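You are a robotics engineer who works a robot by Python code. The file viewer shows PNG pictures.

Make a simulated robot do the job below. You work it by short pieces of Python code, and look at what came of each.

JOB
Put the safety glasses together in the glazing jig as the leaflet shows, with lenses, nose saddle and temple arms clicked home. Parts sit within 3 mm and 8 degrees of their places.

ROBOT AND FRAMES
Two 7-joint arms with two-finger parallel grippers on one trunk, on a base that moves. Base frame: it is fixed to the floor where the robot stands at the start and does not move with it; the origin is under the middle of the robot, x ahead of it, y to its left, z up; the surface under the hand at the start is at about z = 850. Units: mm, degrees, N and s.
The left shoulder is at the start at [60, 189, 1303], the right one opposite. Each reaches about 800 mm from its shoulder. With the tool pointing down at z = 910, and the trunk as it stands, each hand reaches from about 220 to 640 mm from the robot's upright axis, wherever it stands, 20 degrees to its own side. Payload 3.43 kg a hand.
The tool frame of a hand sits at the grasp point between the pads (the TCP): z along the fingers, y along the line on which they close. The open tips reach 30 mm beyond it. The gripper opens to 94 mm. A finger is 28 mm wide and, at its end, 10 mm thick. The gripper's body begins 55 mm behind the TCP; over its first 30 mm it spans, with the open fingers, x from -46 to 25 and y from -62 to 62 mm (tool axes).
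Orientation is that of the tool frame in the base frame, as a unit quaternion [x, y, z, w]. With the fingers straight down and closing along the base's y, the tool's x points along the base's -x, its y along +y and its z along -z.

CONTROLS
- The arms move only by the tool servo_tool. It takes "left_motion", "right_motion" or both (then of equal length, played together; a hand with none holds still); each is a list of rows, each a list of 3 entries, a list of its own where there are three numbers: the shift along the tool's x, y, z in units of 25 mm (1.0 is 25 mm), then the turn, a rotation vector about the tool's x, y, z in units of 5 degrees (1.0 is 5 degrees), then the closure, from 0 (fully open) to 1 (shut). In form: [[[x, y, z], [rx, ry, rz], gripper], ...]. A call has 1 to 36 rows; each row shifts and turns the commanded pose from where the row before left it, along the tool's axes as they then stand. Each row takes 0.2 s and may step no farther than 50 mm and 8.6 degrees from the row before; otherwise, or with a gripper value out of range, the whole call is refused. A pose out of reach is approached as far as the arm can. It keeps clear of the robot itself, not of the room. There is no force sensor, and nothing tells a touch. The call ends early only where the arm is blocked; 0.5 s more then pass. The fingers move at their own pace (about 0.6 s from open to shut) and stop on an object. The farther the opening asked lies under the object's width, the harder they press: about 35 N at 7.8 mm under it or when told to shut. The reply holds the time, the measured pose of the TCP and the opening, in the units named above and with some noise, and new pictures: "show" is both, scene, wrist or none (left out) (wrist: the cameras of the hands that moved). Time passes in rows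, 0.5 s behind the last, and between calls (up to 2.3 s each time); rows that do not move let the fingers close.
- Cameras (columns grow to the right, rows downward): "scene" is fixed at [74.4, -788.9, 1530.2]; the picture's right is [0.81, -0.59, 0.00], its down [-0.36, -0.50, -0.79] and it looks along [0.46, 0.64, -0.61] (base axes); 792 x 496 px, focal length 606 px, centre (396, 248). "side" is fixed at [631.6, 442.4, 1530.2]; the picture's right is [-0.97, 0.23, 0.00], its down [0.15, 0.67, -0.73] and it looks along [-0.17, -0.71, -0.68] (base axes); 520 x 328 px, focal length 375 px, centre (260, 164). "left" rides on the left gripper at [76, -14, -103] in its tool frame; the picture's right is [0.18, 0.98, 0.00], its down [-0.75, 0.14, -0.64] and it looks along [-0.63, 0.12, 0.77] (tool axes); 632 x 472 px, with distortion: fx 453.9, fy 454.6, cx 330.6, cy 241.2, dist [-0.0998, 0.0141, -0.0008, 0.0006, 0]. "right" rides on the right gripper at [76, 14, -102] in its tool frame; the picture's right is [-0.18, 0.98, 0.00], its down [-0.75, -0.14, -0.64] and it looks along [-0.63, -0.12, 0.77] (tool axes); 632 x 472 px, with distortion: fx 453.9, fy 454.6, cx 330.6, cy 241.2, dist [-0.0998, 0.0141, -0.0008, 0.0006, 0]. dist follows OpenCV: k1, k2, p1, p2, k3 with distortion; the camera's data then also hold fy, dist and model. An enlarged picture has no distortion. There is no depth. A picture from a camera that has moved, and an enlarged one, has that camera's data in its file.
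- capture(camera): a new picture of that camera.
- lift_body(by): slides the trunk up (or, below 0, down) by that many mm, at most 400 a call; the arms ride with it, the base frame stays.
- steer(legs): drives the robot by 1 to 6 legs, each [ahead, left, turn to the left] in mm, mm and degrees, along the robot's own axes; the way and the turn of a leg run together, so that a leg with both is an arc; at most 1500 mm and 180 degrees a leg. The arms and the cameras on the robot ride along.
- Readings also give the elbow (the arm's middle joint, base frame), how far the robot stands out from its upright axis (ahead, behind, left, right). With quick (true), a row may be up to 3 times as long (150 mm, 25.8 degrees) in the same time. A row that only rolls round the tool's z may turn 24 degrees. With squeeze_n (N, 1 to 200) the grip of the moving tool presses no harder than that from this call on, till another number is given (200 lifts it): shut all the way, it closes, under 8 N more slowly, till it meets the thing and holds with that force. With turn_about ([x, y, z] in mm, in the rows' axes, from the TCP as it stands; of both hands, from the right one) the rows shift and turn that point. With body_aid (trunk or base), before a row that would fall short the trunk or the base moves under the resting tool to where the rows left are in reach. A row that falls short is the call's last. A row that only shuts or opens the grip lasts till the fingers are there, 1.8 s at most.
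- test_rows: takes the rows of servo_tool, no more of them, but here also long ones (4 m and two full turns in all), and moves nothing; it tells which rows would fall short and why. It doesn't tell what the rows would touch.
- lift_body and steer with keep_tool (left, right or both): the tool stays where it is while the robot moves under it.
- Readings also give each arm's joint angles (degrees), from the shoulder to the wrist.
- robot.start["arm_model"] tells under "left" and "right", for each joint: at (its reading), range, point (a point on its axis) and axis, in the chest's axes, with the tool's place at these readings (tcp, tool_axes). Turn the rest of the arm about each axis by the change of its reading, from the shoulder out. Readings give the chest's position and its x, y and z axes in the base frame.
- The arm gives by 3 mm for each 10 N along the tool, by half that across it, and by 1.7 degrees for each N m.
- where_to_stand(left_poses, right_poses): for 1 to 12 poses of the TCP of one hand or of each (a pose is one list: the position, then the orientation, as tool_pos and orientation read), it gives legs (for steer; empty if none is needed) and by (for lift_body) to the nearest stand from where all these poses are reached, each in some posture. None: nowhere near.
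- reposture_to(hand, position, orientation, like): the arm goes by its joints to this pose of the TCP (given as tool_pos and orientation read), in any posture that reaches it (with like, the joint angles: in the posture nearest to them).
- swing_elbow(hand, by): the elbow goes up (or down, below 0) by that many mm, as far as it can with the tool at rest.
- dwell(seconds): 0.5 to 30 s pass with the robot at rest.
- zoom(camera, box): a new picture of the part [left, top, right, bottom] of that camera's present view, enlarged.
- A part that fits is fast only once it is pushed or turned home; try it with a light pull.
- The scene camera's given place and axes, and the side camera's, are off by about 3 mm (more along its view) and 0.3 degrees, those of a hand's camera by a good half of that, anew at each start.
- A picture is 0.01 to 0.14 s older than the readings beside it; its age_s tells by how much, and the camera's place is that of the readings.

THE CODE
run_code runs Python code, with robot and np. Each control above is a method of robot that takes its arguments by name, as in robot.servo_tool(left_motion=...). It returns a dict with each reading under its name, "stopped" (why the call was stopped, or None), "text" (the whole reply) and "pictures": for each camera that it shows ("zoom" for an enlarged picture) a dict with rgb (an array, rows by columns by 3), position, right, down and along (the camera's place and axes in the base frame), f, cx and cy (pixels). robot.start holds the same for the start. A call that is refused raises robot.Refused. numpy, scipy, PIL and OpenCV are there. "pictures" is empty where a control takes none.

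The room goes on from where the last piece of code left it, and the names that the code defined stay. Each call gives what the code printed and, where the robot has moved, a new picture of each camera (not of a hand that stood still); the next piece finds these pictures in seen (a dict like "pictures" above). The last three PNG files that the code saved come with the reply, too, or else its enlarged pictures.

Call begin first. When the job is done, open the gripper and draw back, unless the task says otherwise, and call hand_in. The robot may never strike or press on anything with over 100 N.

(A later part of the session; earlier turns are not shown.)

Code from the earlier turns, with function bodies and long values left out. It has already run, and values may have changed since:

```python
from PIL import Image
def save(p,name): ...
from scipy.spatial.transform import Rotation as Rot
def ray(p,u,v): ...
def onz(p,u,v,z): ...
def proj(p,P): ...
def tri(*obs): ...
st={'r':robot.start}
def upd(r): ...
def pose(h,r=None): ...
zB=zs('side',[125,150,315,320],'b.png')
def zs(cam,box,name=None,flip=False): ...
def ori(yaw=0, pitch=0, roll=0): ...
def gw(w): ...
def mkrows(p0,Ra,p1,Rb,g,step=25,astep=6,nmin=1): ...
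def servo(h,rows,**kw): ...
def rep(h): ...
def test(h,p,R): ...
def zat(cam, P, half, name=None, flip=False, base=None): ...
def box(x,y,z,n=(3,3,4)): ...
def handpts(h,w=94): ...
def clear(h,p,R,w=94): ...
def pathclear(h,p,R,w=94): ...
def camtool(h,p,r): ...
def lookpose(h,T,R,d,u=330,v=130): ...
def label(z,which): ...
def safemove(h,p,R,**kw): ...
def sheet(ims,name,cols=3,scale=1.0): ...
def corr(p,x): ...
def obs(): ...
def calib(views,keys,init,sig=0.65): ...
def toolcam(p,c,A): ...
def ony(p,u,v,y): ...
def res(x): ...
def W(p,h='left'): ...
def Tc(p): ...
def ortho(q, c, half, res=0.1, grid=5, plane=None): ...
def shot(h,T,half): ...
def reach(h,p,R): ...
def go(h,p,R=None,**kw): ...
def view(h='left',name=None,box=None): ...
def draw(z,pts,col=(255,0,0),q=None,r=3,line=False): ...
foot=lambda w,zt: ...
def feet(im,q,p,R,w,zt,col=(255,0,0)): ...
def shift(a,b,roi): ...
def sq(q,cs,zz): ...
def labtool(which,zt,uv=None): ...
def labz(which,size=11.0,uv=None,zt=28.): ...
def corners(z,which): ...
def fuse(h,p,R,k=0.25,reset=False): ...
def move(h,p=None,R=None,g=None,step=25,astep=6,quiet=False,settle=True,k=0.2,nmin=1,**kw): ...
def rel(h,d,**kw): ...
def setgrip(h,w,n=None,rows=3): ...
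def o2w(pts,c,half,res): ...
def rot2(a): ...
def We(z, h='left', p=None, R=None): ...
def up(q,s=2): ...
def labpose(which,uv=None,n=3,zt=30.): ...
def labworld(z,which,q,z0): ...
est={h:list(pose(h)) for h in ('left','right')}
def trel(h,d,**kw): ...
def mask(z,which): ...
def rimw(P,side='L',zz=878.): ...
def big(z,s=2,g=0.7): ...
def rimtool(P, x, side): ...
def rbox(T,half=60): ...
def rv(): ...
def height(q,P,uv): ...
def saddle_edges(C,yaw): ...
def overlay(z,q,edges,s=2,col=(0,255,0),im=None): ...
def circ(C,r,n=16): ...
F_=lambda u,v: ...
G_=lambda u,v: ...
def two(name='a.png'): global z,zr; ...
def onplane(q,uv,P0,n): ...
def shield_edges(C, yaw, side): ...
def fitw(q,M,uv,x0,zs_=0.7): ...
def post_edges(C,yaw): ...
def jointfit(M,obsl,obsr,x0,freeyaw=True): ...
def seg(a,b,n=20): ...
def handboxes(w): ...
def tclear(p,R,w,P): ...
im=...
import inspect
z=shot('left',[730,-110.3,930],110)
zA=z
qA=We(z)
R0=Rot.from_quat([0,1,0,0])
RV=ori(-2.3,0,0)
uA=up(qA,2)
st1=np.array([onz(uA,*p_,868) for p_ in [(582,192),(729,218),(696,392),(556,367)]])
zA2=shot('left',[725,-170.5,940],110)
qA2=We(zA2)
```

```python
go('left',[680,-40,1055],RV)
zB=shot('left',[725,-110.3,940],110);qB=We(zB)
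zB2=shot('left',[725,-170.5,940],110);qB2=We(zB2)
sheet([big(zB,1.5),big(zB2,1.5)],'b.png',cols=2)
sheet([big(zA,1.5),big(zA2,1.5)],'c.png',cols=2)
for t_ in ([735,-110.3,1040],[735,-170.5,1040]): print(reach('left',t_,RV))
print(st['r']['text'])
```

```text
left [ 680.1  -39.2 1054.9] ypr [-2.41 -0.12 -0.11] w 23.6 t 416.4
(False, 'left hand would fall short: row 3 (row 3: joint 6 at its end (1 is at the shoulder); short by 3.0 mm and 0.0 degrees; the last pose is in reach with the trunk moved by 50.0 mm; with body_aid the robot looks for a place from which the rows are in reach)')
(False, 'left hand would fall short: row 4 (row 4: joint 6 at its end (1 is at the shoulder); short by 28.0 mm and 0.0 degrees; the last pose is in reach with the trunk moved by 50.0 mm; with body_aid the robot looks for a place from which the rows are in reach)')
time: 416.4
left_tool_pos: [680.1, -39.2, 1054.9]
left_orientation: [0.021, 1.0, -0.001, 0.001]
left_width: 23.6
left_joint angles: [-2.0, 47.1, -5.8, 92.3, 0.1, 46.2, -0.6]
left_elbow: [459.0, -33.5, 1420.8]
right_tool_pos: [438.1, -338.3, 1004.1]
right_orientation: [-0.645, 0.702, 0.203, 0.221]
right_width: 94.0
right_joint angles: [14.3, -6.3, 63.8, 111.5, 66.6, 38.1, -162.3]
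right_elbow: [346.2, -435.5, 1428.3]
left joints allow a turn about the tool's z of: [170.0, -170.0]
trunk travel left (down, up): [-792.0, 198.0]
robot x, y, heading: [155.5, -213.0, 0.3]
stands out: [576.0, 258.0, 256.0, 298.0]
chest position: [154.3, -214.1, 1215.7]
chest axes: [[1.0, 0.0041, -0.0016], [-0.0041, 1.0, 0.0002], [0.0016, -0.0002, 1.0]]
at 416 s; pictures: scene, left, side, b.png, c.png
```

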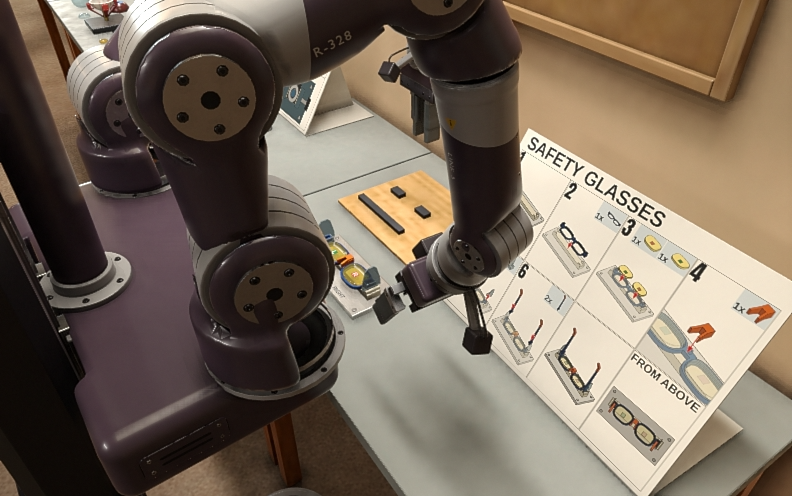

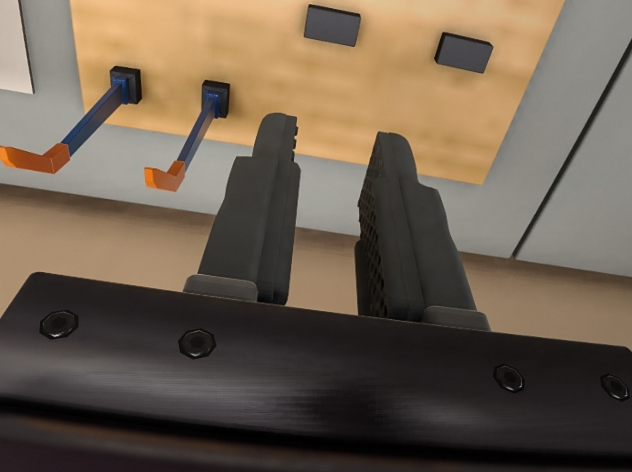

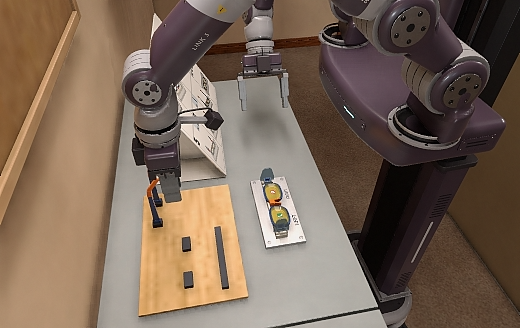

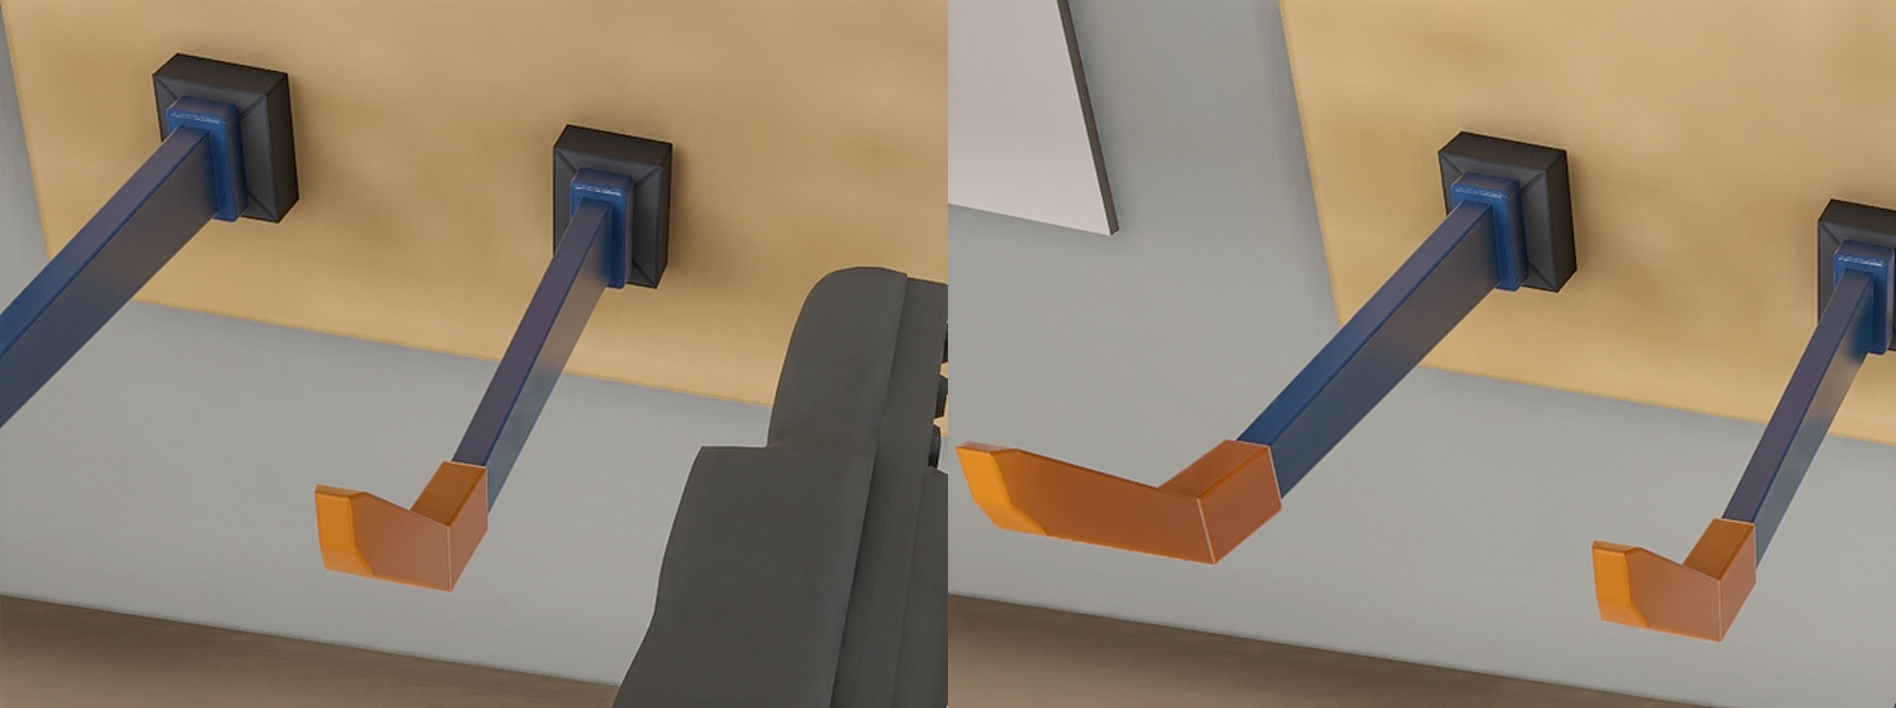

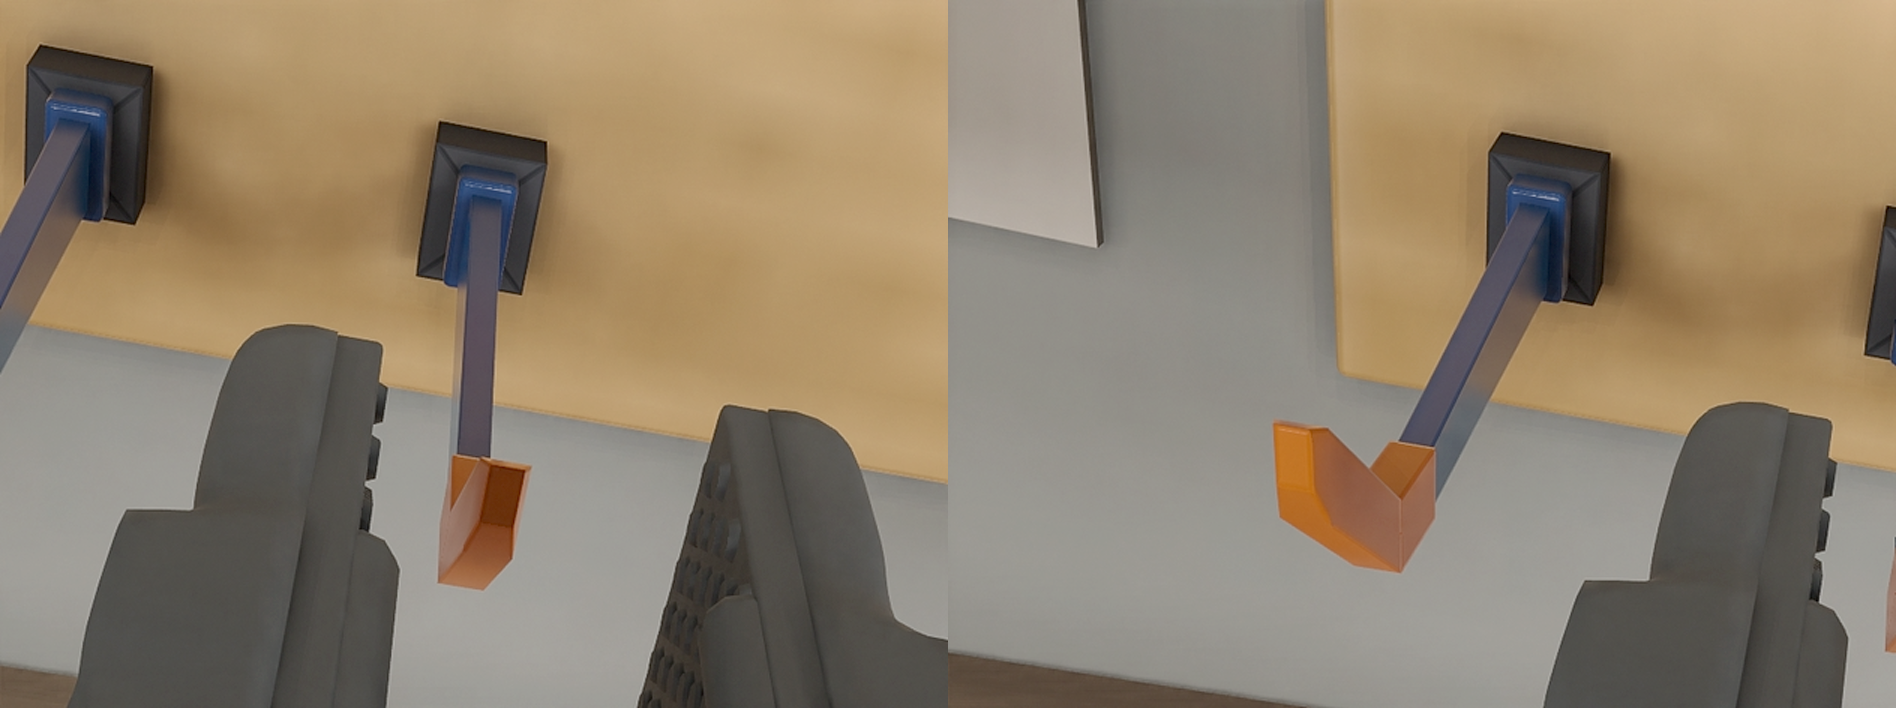

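```python
def t2(qa_,pa,qb_,pb):
    o1,d1=ray(qa_,*pa);o2,d2=ray(qb_,*pb)
    s_=np.linalg.lstsq(np.c_[d1,-d2],o2-o1,rcond=None)[0];a_=o1+d1*s_[0];b_=o2+d2*s_[1]
    return ((a_+b_)/2).round(1),np.linalg.norm(a_-b_).round(1)
for nm,pb,pa in [('stand n-',(554,148),(437,144)),('stand n+',(660,168),(547,163)),('stand f+',(655,288),(522,294)),('sh n-',(572,181),(461,179)),('sh n+',(626,191),(517,188)),('shaft n-',(585,199),(472,195)),('shaft n+',(611,204),(501,200)),('or n-',(443,461),(453,455)),('or n+',(486,467),(490,458)),('bend out+',(451,590),(484,589)),('tip-',(316,487),(488,461)),('tip+',(352,492),(531,466))]:
    print('T1',nm,*t2(up(qB,1.5),pb,up(qA,1.5),pa))
for nm,pb,pa in [('stand n-',(490,152),(541,151)),('stand n+',(601,172),(658,171)),('stand f+',(611,292),(646,305)),('sh n-',(504,184),(559,187)),('shaft n-',(514,202),(570,206)),('shaft n+',(542,206),(599,211)),('or n-',(280,439),(446,442)),('or n+',(323,447),(487,449)),('or f+',(333,508),(488,517)),('bend in+',(250,498),(452,498)),('bend out+',(266,563),(453,572)),('tip-',(9,446),(326,422)),('tip+',(46,452),(363,428))]:
    print('T2',nm,*t2(up(qB2,1.5),pb,up(qA2,1.5),pa))
```

```text
T1 stand n- [ 727.1 -119.   864.7] 0.3
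T1 stand n+ [ 727.2 -102.1  866. ] 0.0
T1 stand f+ [ 748.  -102.8  866.2] 0.4
T1 sh n- [ 729.4 -114.9  871.1] 0.5
T1 sh n+ [ 729.4 -106.3  871.7] 0.2
T1 shaft n- [ 731.7 -112.9  871.5] 0.0
T1 shaft n+ [ 731.2 -108.5  873. ] 0.0
T1 or n- [ 731.7 -113.2  953.4] 0.0
T1 or n+ [ 732.9 -108.7  951.1] 0.5
T1 bend out+ [ 738.8 -108.3  970.6] 0.0
T1 tip- [ 707.8 -111.6  998.8] 0.1
T1 tip+ [ 707.1 -107.8 1000.1] 0.1
T2 stand n- [ 724.6 -180.2  865. ] 0.2
T2 stand n+ [ 724.6 -162.2  866.1] 0.1
T2 stand f+ [ 746.6 -164.   864.3] 0.3
T2 sh n- [ 727.6 -176.6  870. ] 0.5
T2 shaft n- [ 729.5 -174.5  872.1] 0.4
T2 shaft n+ [ 729.6 -170.2  871.9] 0.5
T2 or n- [ 729.8 -173.9  952.7] 0.2
T2 or n+ [ 730.7 -169.4  951.6] 0.1
T2 or f+ [ 738.8 -169.2  953.3] 0.0
T2 bend in+ [ 727.8 -169.1  969.7] 0.2
T2 bend out+ [ 737.  -169.4  969.8] 0.0
T2 tip- [ 705.6 -172.3  999.2] 0.4
T2 tip+ [ 705.9 -169.1  998.9] 0.4
at 416 s; pictures: none, as the robot has not moved
```

```python
qt=up(Tc(zA),2)
def onx(q_,u,v,x_):
    o,d=ray(q_,u,v);return o+d*(x_-o[0])/d[0]
for nm,p_ in [('L tip pad',(510,460)),('L pad at step',(478,708)),('L bump',(517,520)),('L block',(532,760)),('L block low',(515,943)),('R tip pad',(965,543)),('R pad at step',(1003,790)),('R block',(940,820)),('R block2',(932,862)),('R block low',(950,943))]:
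    print(nm,onx(qt,*p_,14).round(1),onx(qt,*p_,11).round(1))
z=zs('left',[200,90,470,330]);Image.fromarray(z['rgb']).resize((1264,int(1264*z['rgb'].shape[0]/z['rgb'].shape[1]))).save('b.png')
```

```text
L tip pad [ 14.  -12.9  29.6] [ 11.  -12.9  36. ]
L pad at step [ 14.  -12.8   3. ] [ 11.  -12.8   8.1]
L bump [ 14.  -12.1  22.6] [ 11.  -12.1  28.7]
L block [ 14.  -10.1  -0.7] [11.  -9.9  4.2]
L block low [ 14.  -10.  -15.1] [ 11.   -9.9 -10.9]
R tip pad [14.  12.7 29.4] [11.  14.  35.8]
R pad at step [14.  12.5  3.6] [11.  13.8  8.7]
R block [14.   9.1 -0.1] [11.  10.2  4.9]
R block2 [14.   8.4 -3.8] [11.   9.5  1. ]
R block low [ 14.    8.8 -10. ] [11.   9.9 -5.6]
at 416 s; pictures: b.png
```

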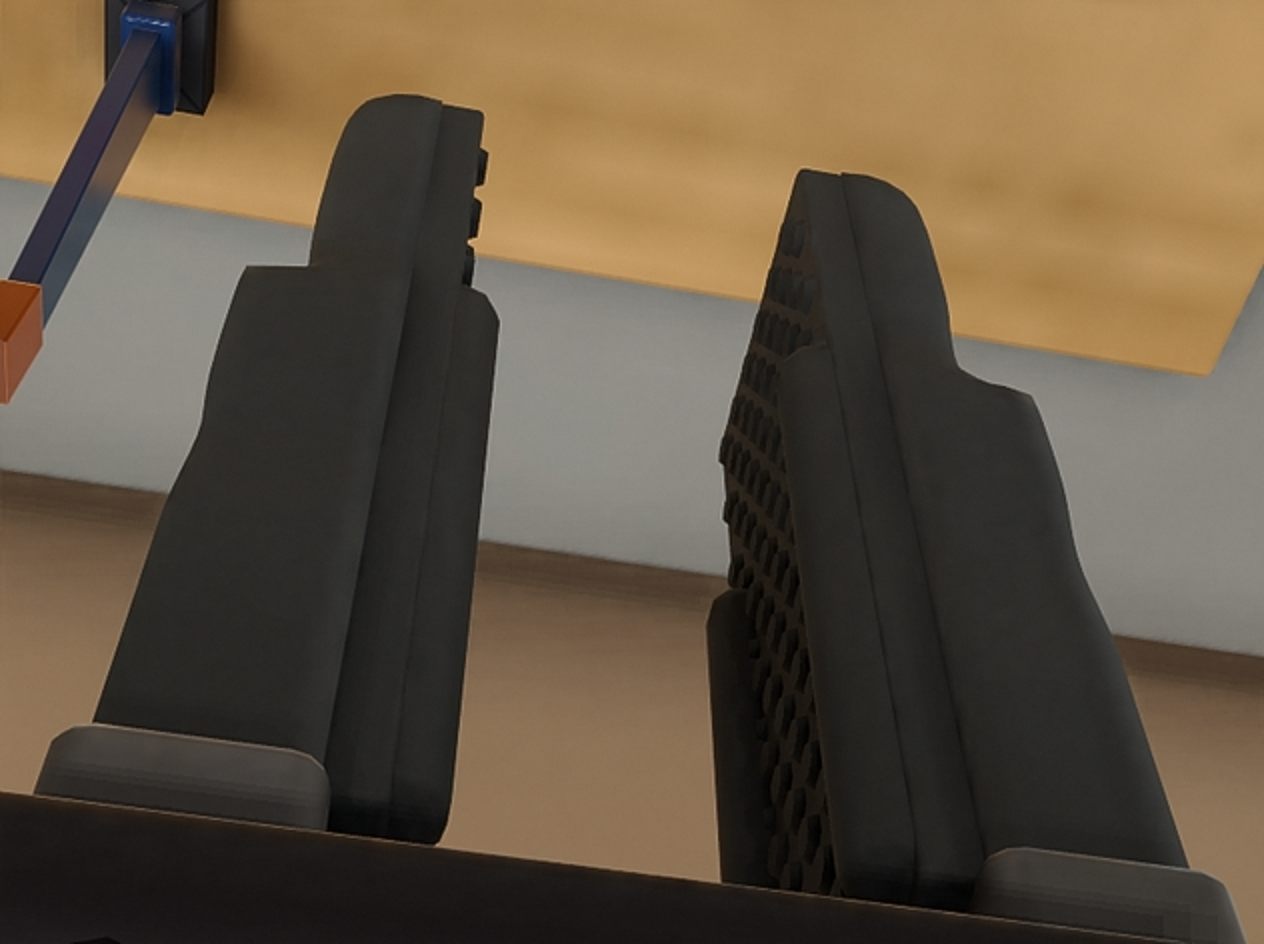

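```python
T1=np.array([736.6,-111.0]);T2=np.array([734.7,-171.6])
RT=ori(-2.4,0,0)
go('left',[705,-109.7,1045],RT)
go('left',[720,-110.3,1020],RT,chk=False,step=12)
go('left',[T1[0],T1[1],995],RT,chk=False,step=12)
z=zs('left',[230,40,430,190]);zz1=z
im=overlay(z,We(z),[np.array([[T1[0]+.7,T1[1],867],[T1[0]+.7,T1[1],868]]),np.array([[732.2,-113.2,953],[732.2,-108.7,953]]),np.array([[731.5,-113,872],[731.5,-108.6,872]])],2)
(Image.fromarray(im) if isinstance(im,np.ndarray) else im).save('b.png')
```

```text
Traceback (most recent call last):
  File "code125", line 3, in <module>
    go('left',[705,-109.7,1045],RT)
    ~~^^^^^^^^^^^^^^^^^^^^^^^^^^^^^
  File "code22", line 12, in go
    if kw.pop('chk',True): assert c['temple']>12 and c['leaf']>12,c
                                  ^^^^^^^^^^^^^^^^^^^^^^^^^^^^^^^
AssertionError: {'temple': 10.2, 'leaf': 58.4, 'zmin': 1015.0}
at 416 s; pictures: scene, side
```

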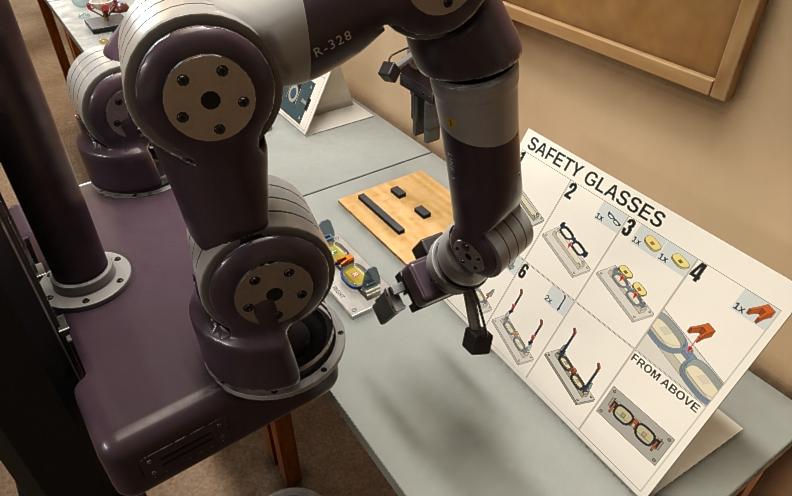

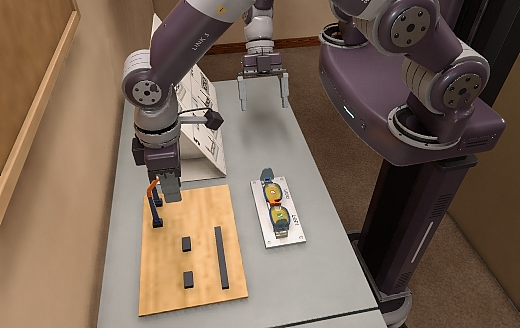

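```python
def sv(im,name='b.png'): (Image.fromarray(im) if isinstance(im,np.ndarray) else im).save(name)
go('left',[705,-109.7,1048],RT,chk=False)
go('left',[720,-110.3,1020],RT,chk=False,step=12)
go('left',[T1[0],T1[1],995],RT,chk=False,step=12)
z=zs('left',[230,40,430,190]);zz1=z
im=overlay(z,We(z),[np.array([[732.2,-113.2,953],[732.2,-108.7,953]]),np.array([[731.5,-113,872],[731.5,-108.6,872]])],2)
sv(im)
```

```text
left [ 704.3 -110.9 1047.1] ypr [-2.29  0.    0.  ] w 23.6 t 417.4
left [ 719.  -108.9 1019.3] ypr [-2.41  0.    0.  ] w 23.6 t 418.4
left [ 735.8 -111.2  992.5] ypr [-2.29  0.    0.  ] w 23.6 t 419.4
at 419 s; pictures: scene, left, side, b.png
```

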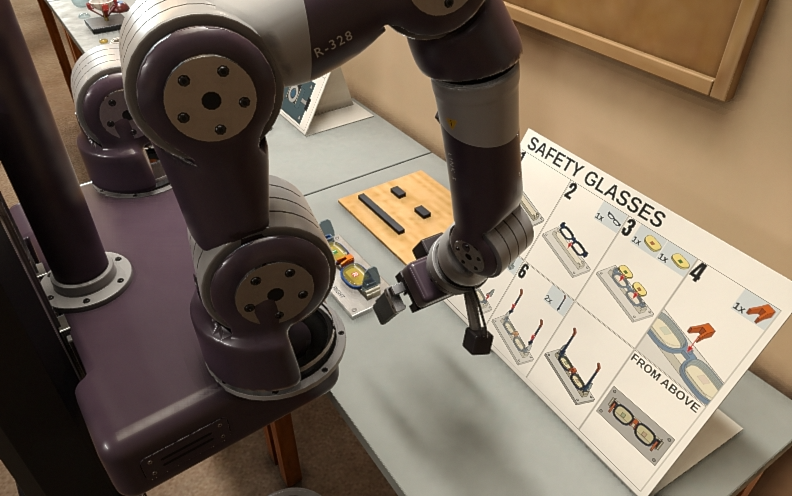

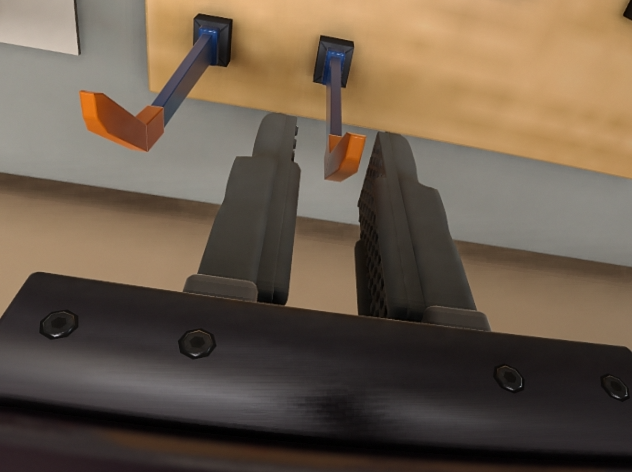

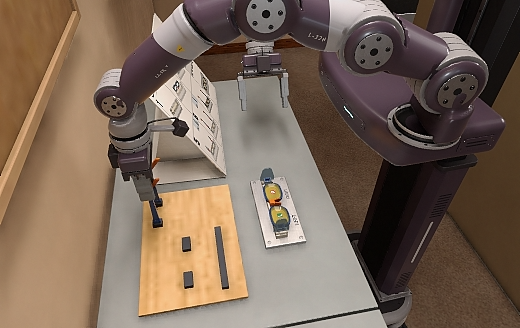

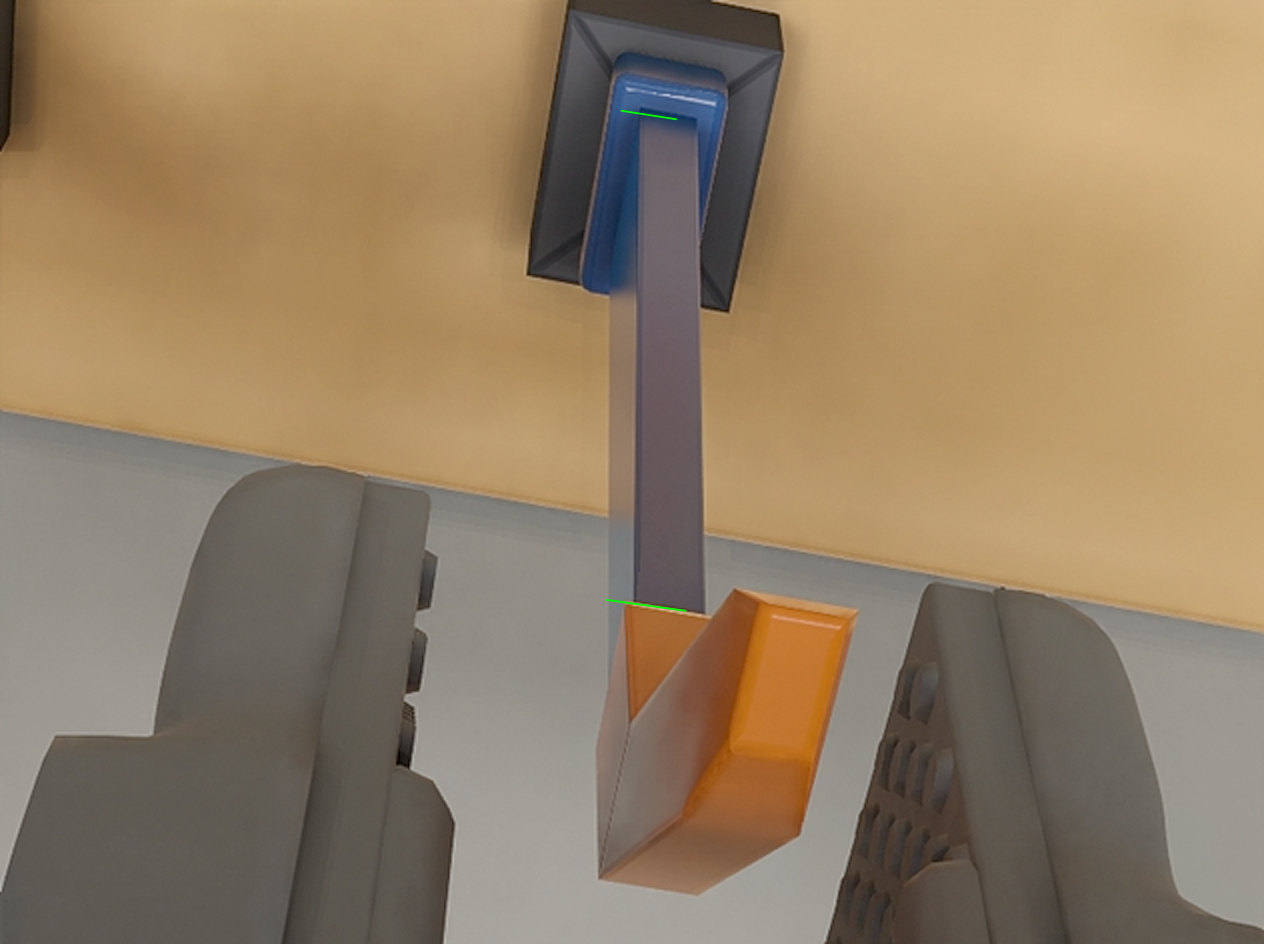

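```python
rel('left',[0,1.3,0],quiet=True)
rel('left',[0,0,-36],step=10)
z=zs('left',[230,30,450,260]);zg=z
qg=Tc(z);print(z['rgb'].shape)
# mid-plane guide lines in the tool frame
E=[np.array([[5.5,s_*2.2,88],[5.2,s_*2.2,50],[4.5,s_*2.2,8]]) for s_ in(-1,1)]
im=big(z,2)
for e in E:
    for k_ in range(2): im=draw(im,e[k_:k_+2],(0,255,0),up(qg,2),line=True)
sv(im)
```

```text
left [ 736.4 -110.8  957. ] ypr [-2.29 -0.11  0.  ] w 23.6 t 421.1
(472, 632, 3)
at 421 s; pictures: scene, left, side, b.png
```

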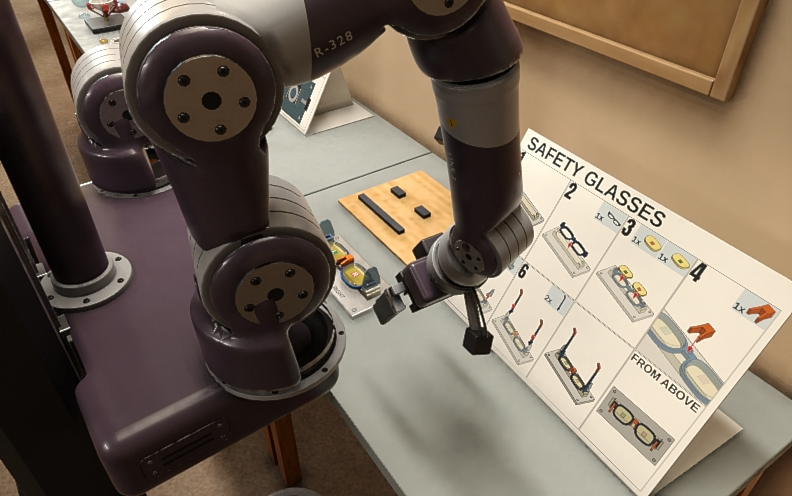

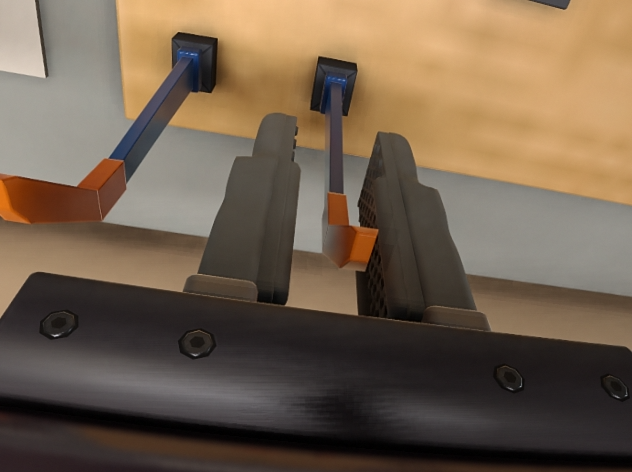

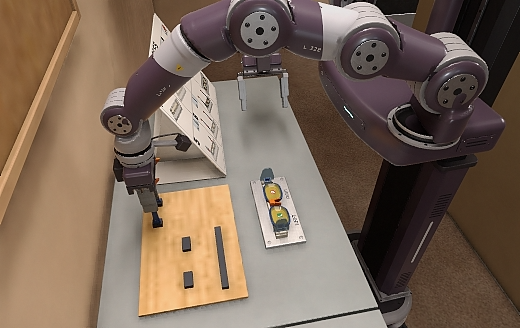

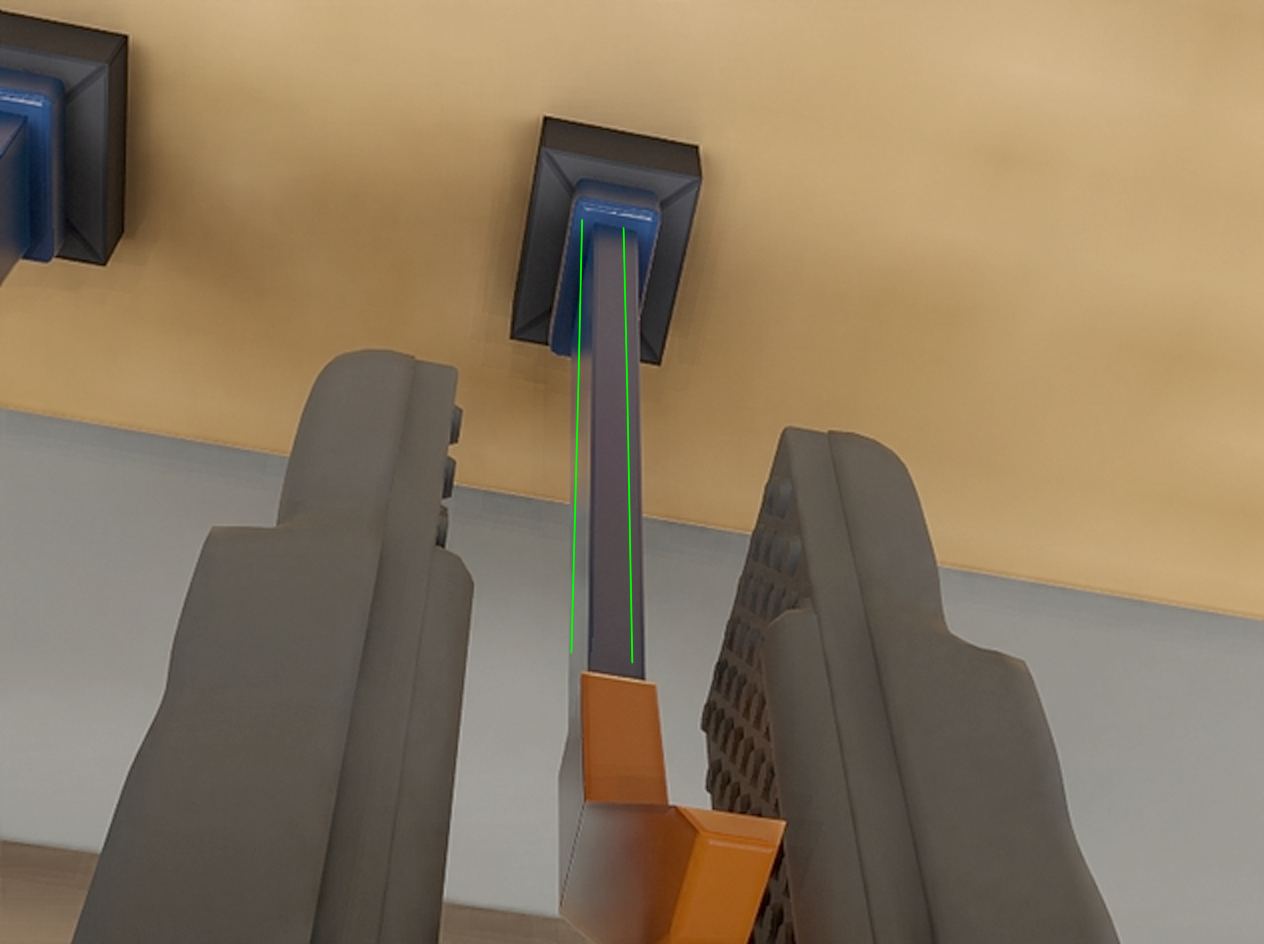

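```python
rel('left',[0,1.1,0],quiet=True)
setgrip('left',11,35)
za_=zs('left',[230,30,450,260])
setgrip('left',0,35,rows=5)
z=zs('left',[230,30,450,260]);zg=z
sheet([big(za_,1.5),big(z,1.5)],'b.png',cols=2);print(est['left'][0])
```

```text
left [ 736.4 -109.3  958. ] ypr [-2.29 -0.11  0.  ] w 10.8 t 422.6
left [ 736.4 -109.7  958. ] ypr [-2.29  0.    0.  ] w 8.0 t 424.0
[ 736.44 -108.64  958.5 ]
at 424 s; pictures: scene, left, side, b.png
```

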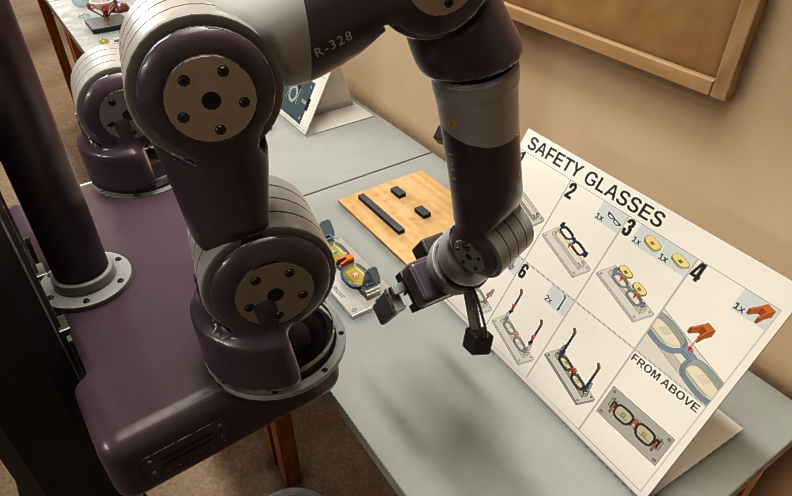

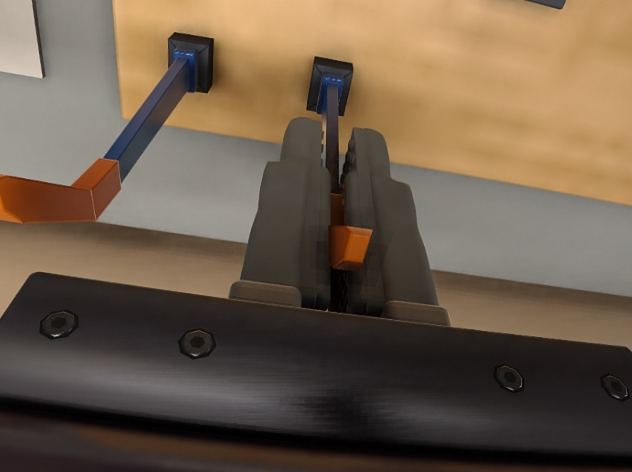

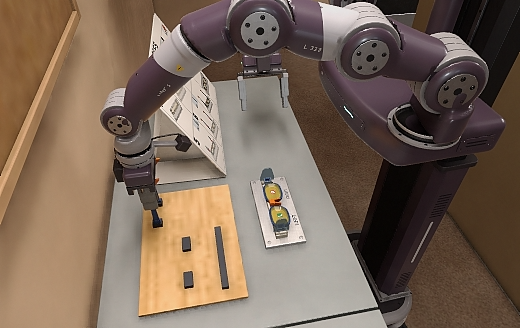

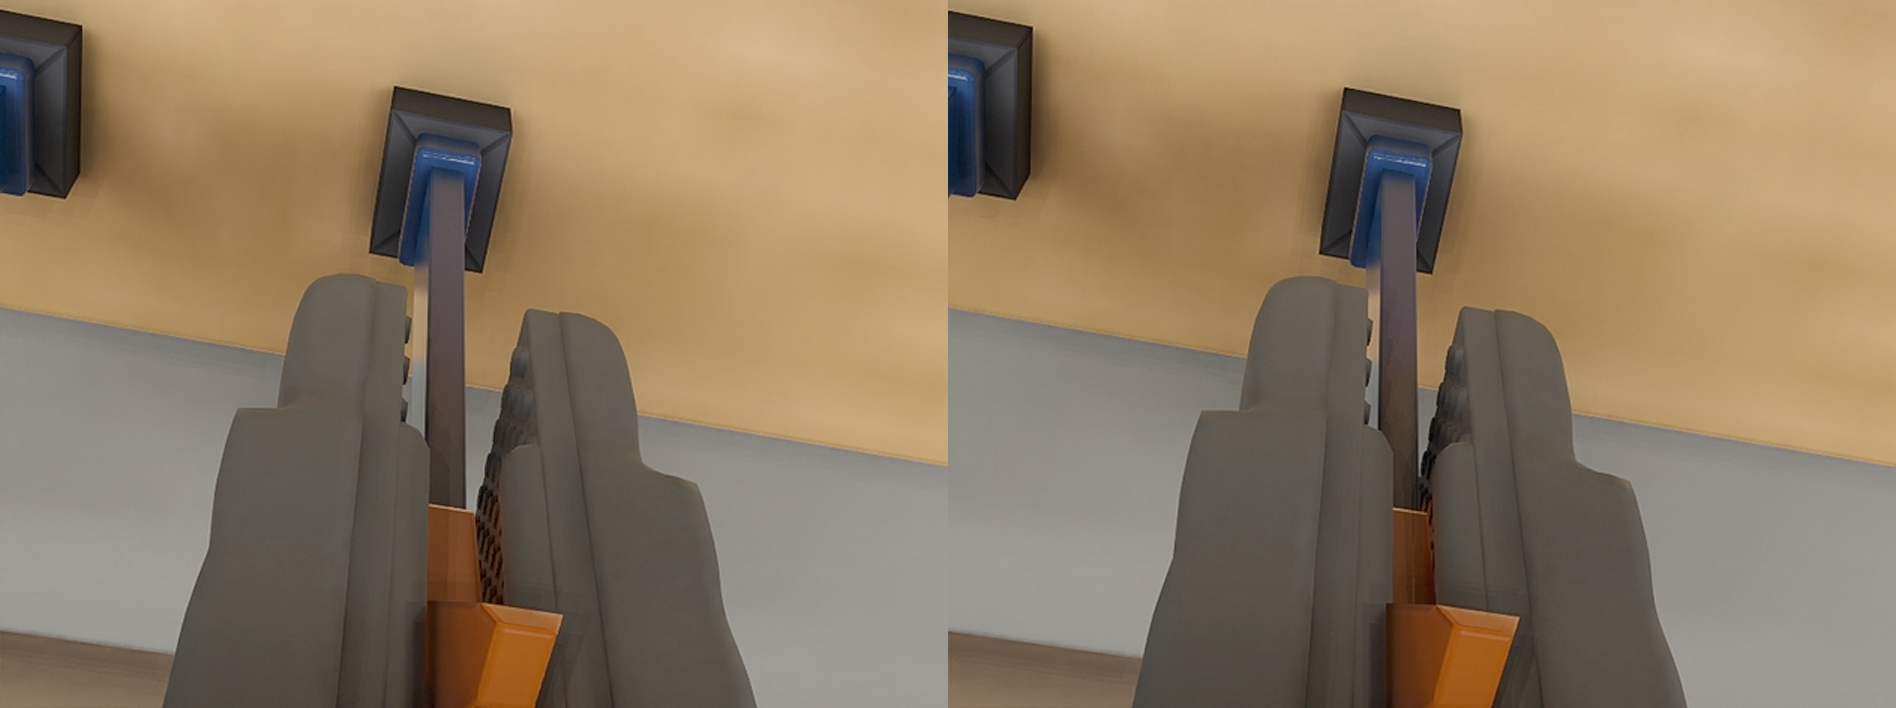

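```python
setgrip('left',20)
rel('left',[4.5,-0.2,31.5],step=10)
for dz_ in (15,25,35): print(dz_,reach('left',est['left'][0]+[0,0,dz_],RT)[0])
z=zs('left',[230,30,450,260]);zg=z
qg=Tc(z)
im=big(z,2)
for s_ in (-1,1): im=draw(im,np.array([[9.7,s_*2.1,118],[9,s_*2.1,38]]),(0,255,0),up(qg,2),line=True)
sv(im)
```

```text
left [ 736.7 -109.4  958. ] ypr [-2.41  0.12  0.11] w 20.4 t 425.0
left [ 742.  -108.   991.2] ypr [-2.41  0.11 -0.  ] w 20.4 t 426.4
15 True
25 True
35 False
at 426 s; pictures: scene, left, side, b.png
```

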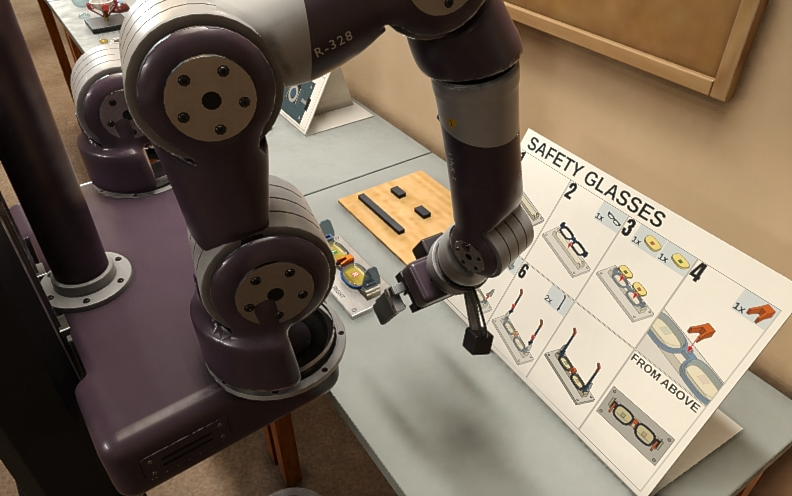

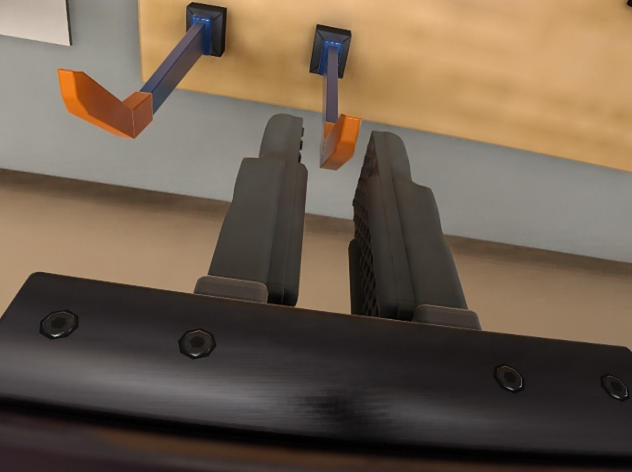

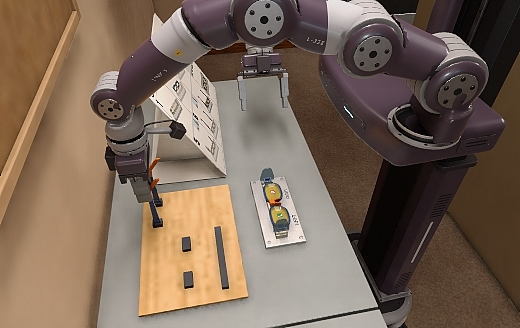

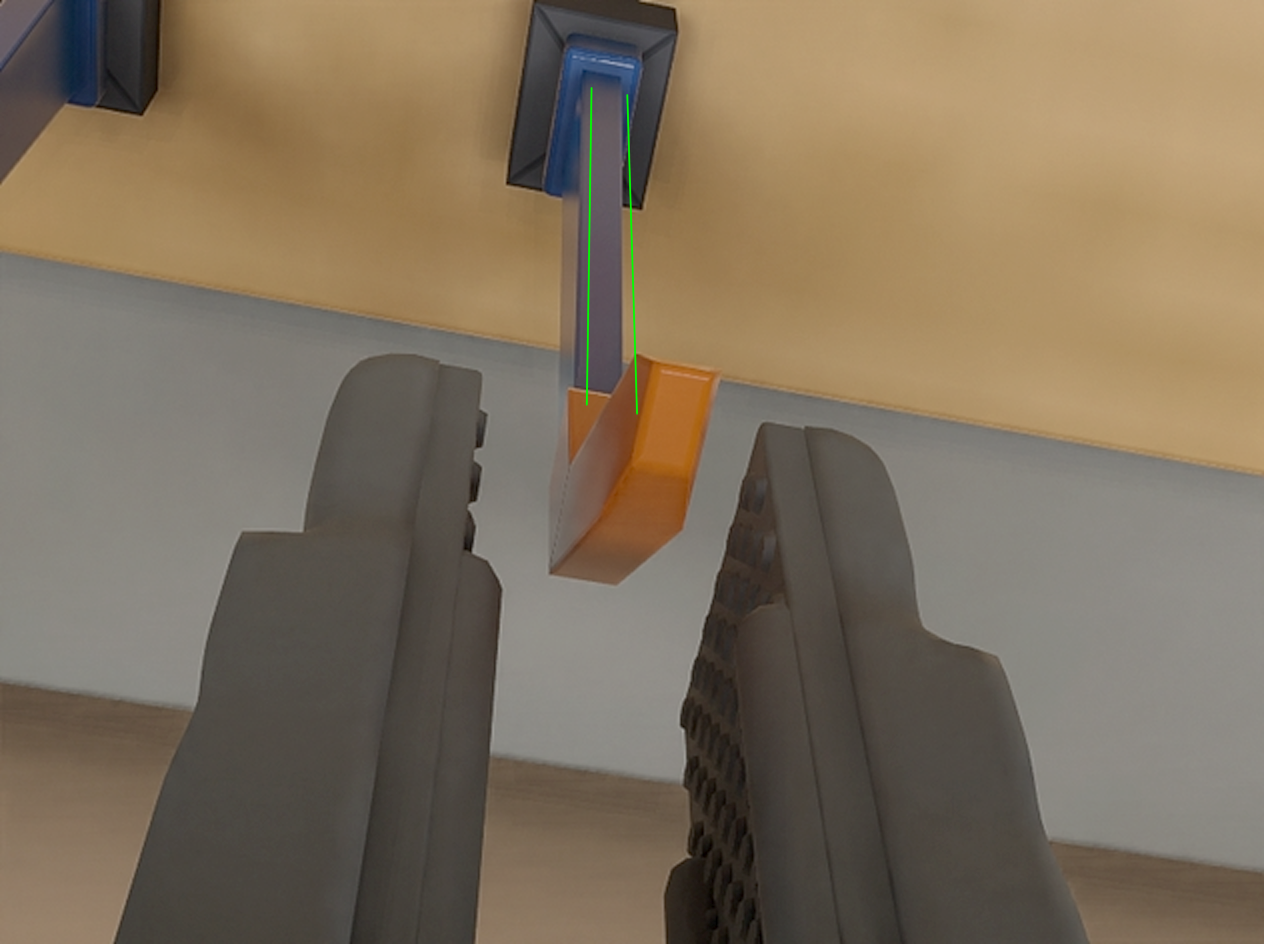

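```python
rel('left',[-0.7,-1.0,0],quiet=True)
setgrip('left',10,35)
za_=zs('left',[250,20,430,190])
setgrip('left',0,35,rows=5)
z=zs('left',[250,20,430,190]);zg=z
sheet([big(za_,1.5),big(z,1.5)],'b.png',cols=2);print(est['left'][0]);pT1=est['left'][0].copy()
```

```text
left [ 740.7 -109.   991.1] ypr [-2.41  0.12  0.11] w 10.3 t 427.9
left [ 741.  -109.3  990.4] ypr [-2.41 -0.23 -0.22] w 4.2 t 429.3
[ 740.24 -109.84  990.  ]
at 429 s; pictures: scene, left, side, b.png
```

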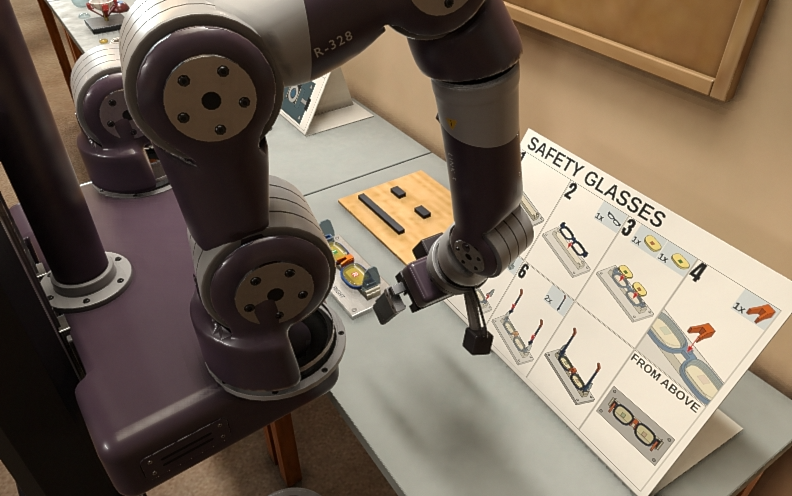

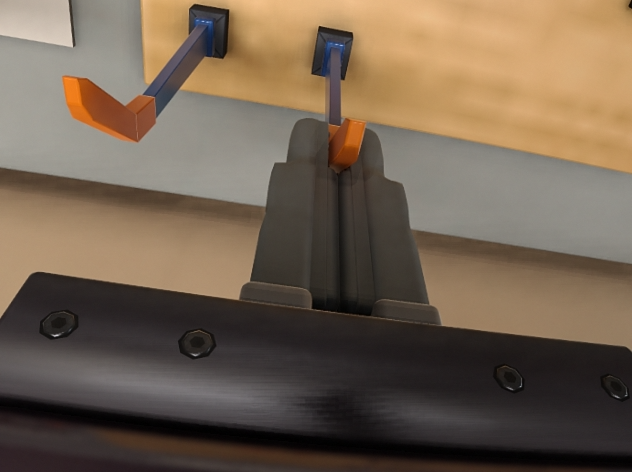

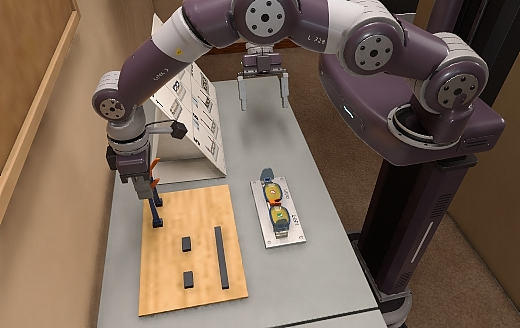

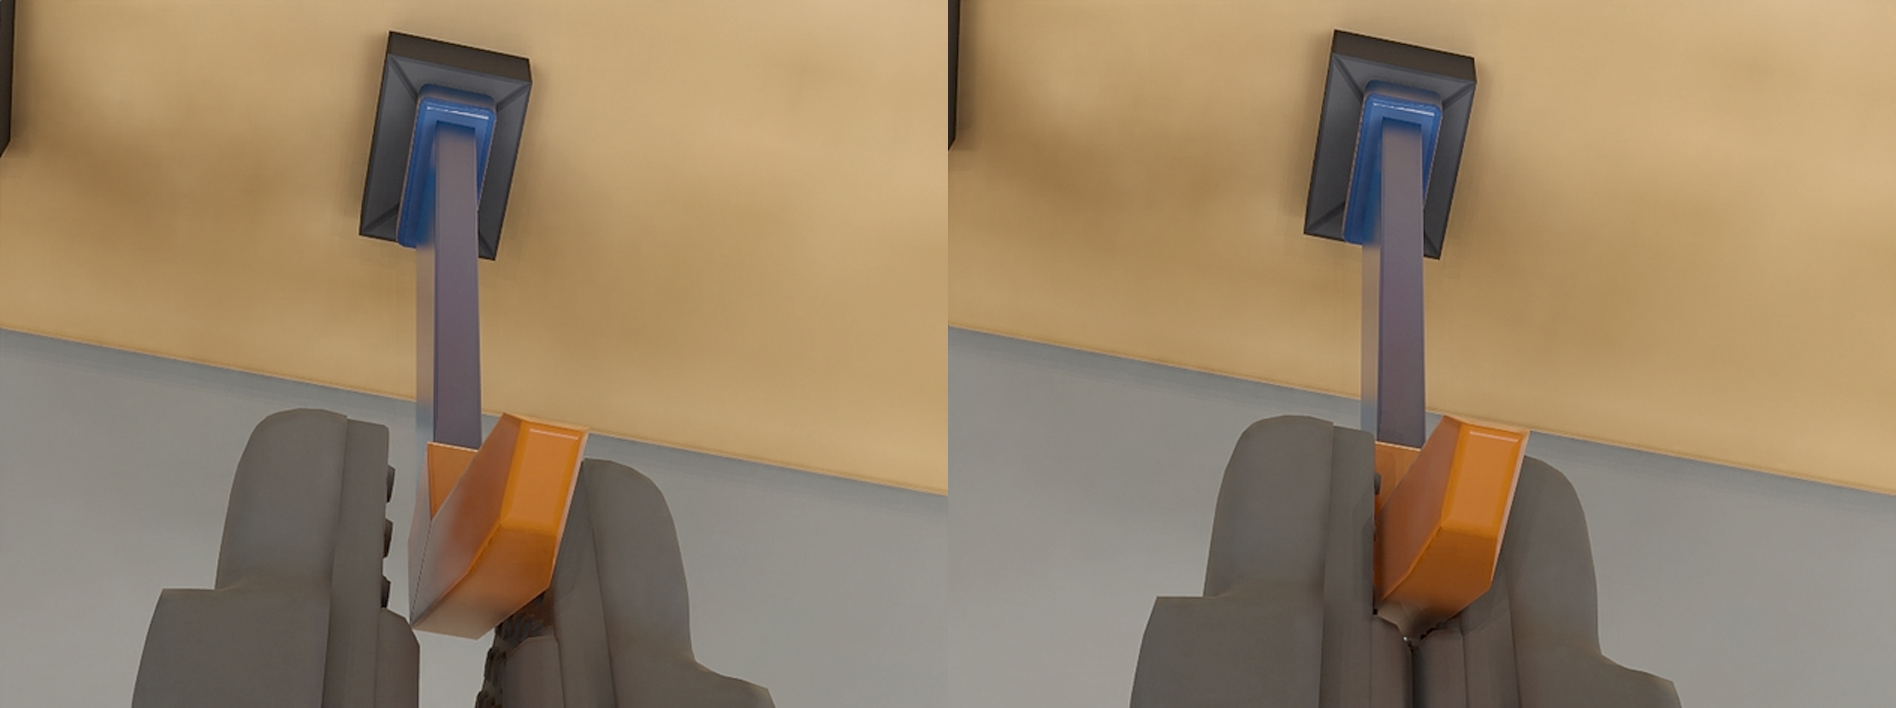

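```python
rel('left',[0,0,4],step=2,quiet=True)
za_=zs('left',[250,20,430,190])
print(shift(zg['rgb'],za_['rgb'],(285,75,320,200)))
rel('left',[0,0,18],step=4)
z=zs('left',[250,20,430,190])
print(shift(zg['rgb'],z['rgb'],(285,75,320,200)))
sheet([big(za_,1.5),big(z,1.5)],'b.png',cols=2)
```

```text
[-0.07 -0.54  0.94]
left [ 739.8 -111.5 1011.9] ypr [-2.41 -0.23 -0.22] w 4.2 t 431.3
[ -0.   -40.92   0.61]
at 431 s; pictures: scene, left, side, b.png
```

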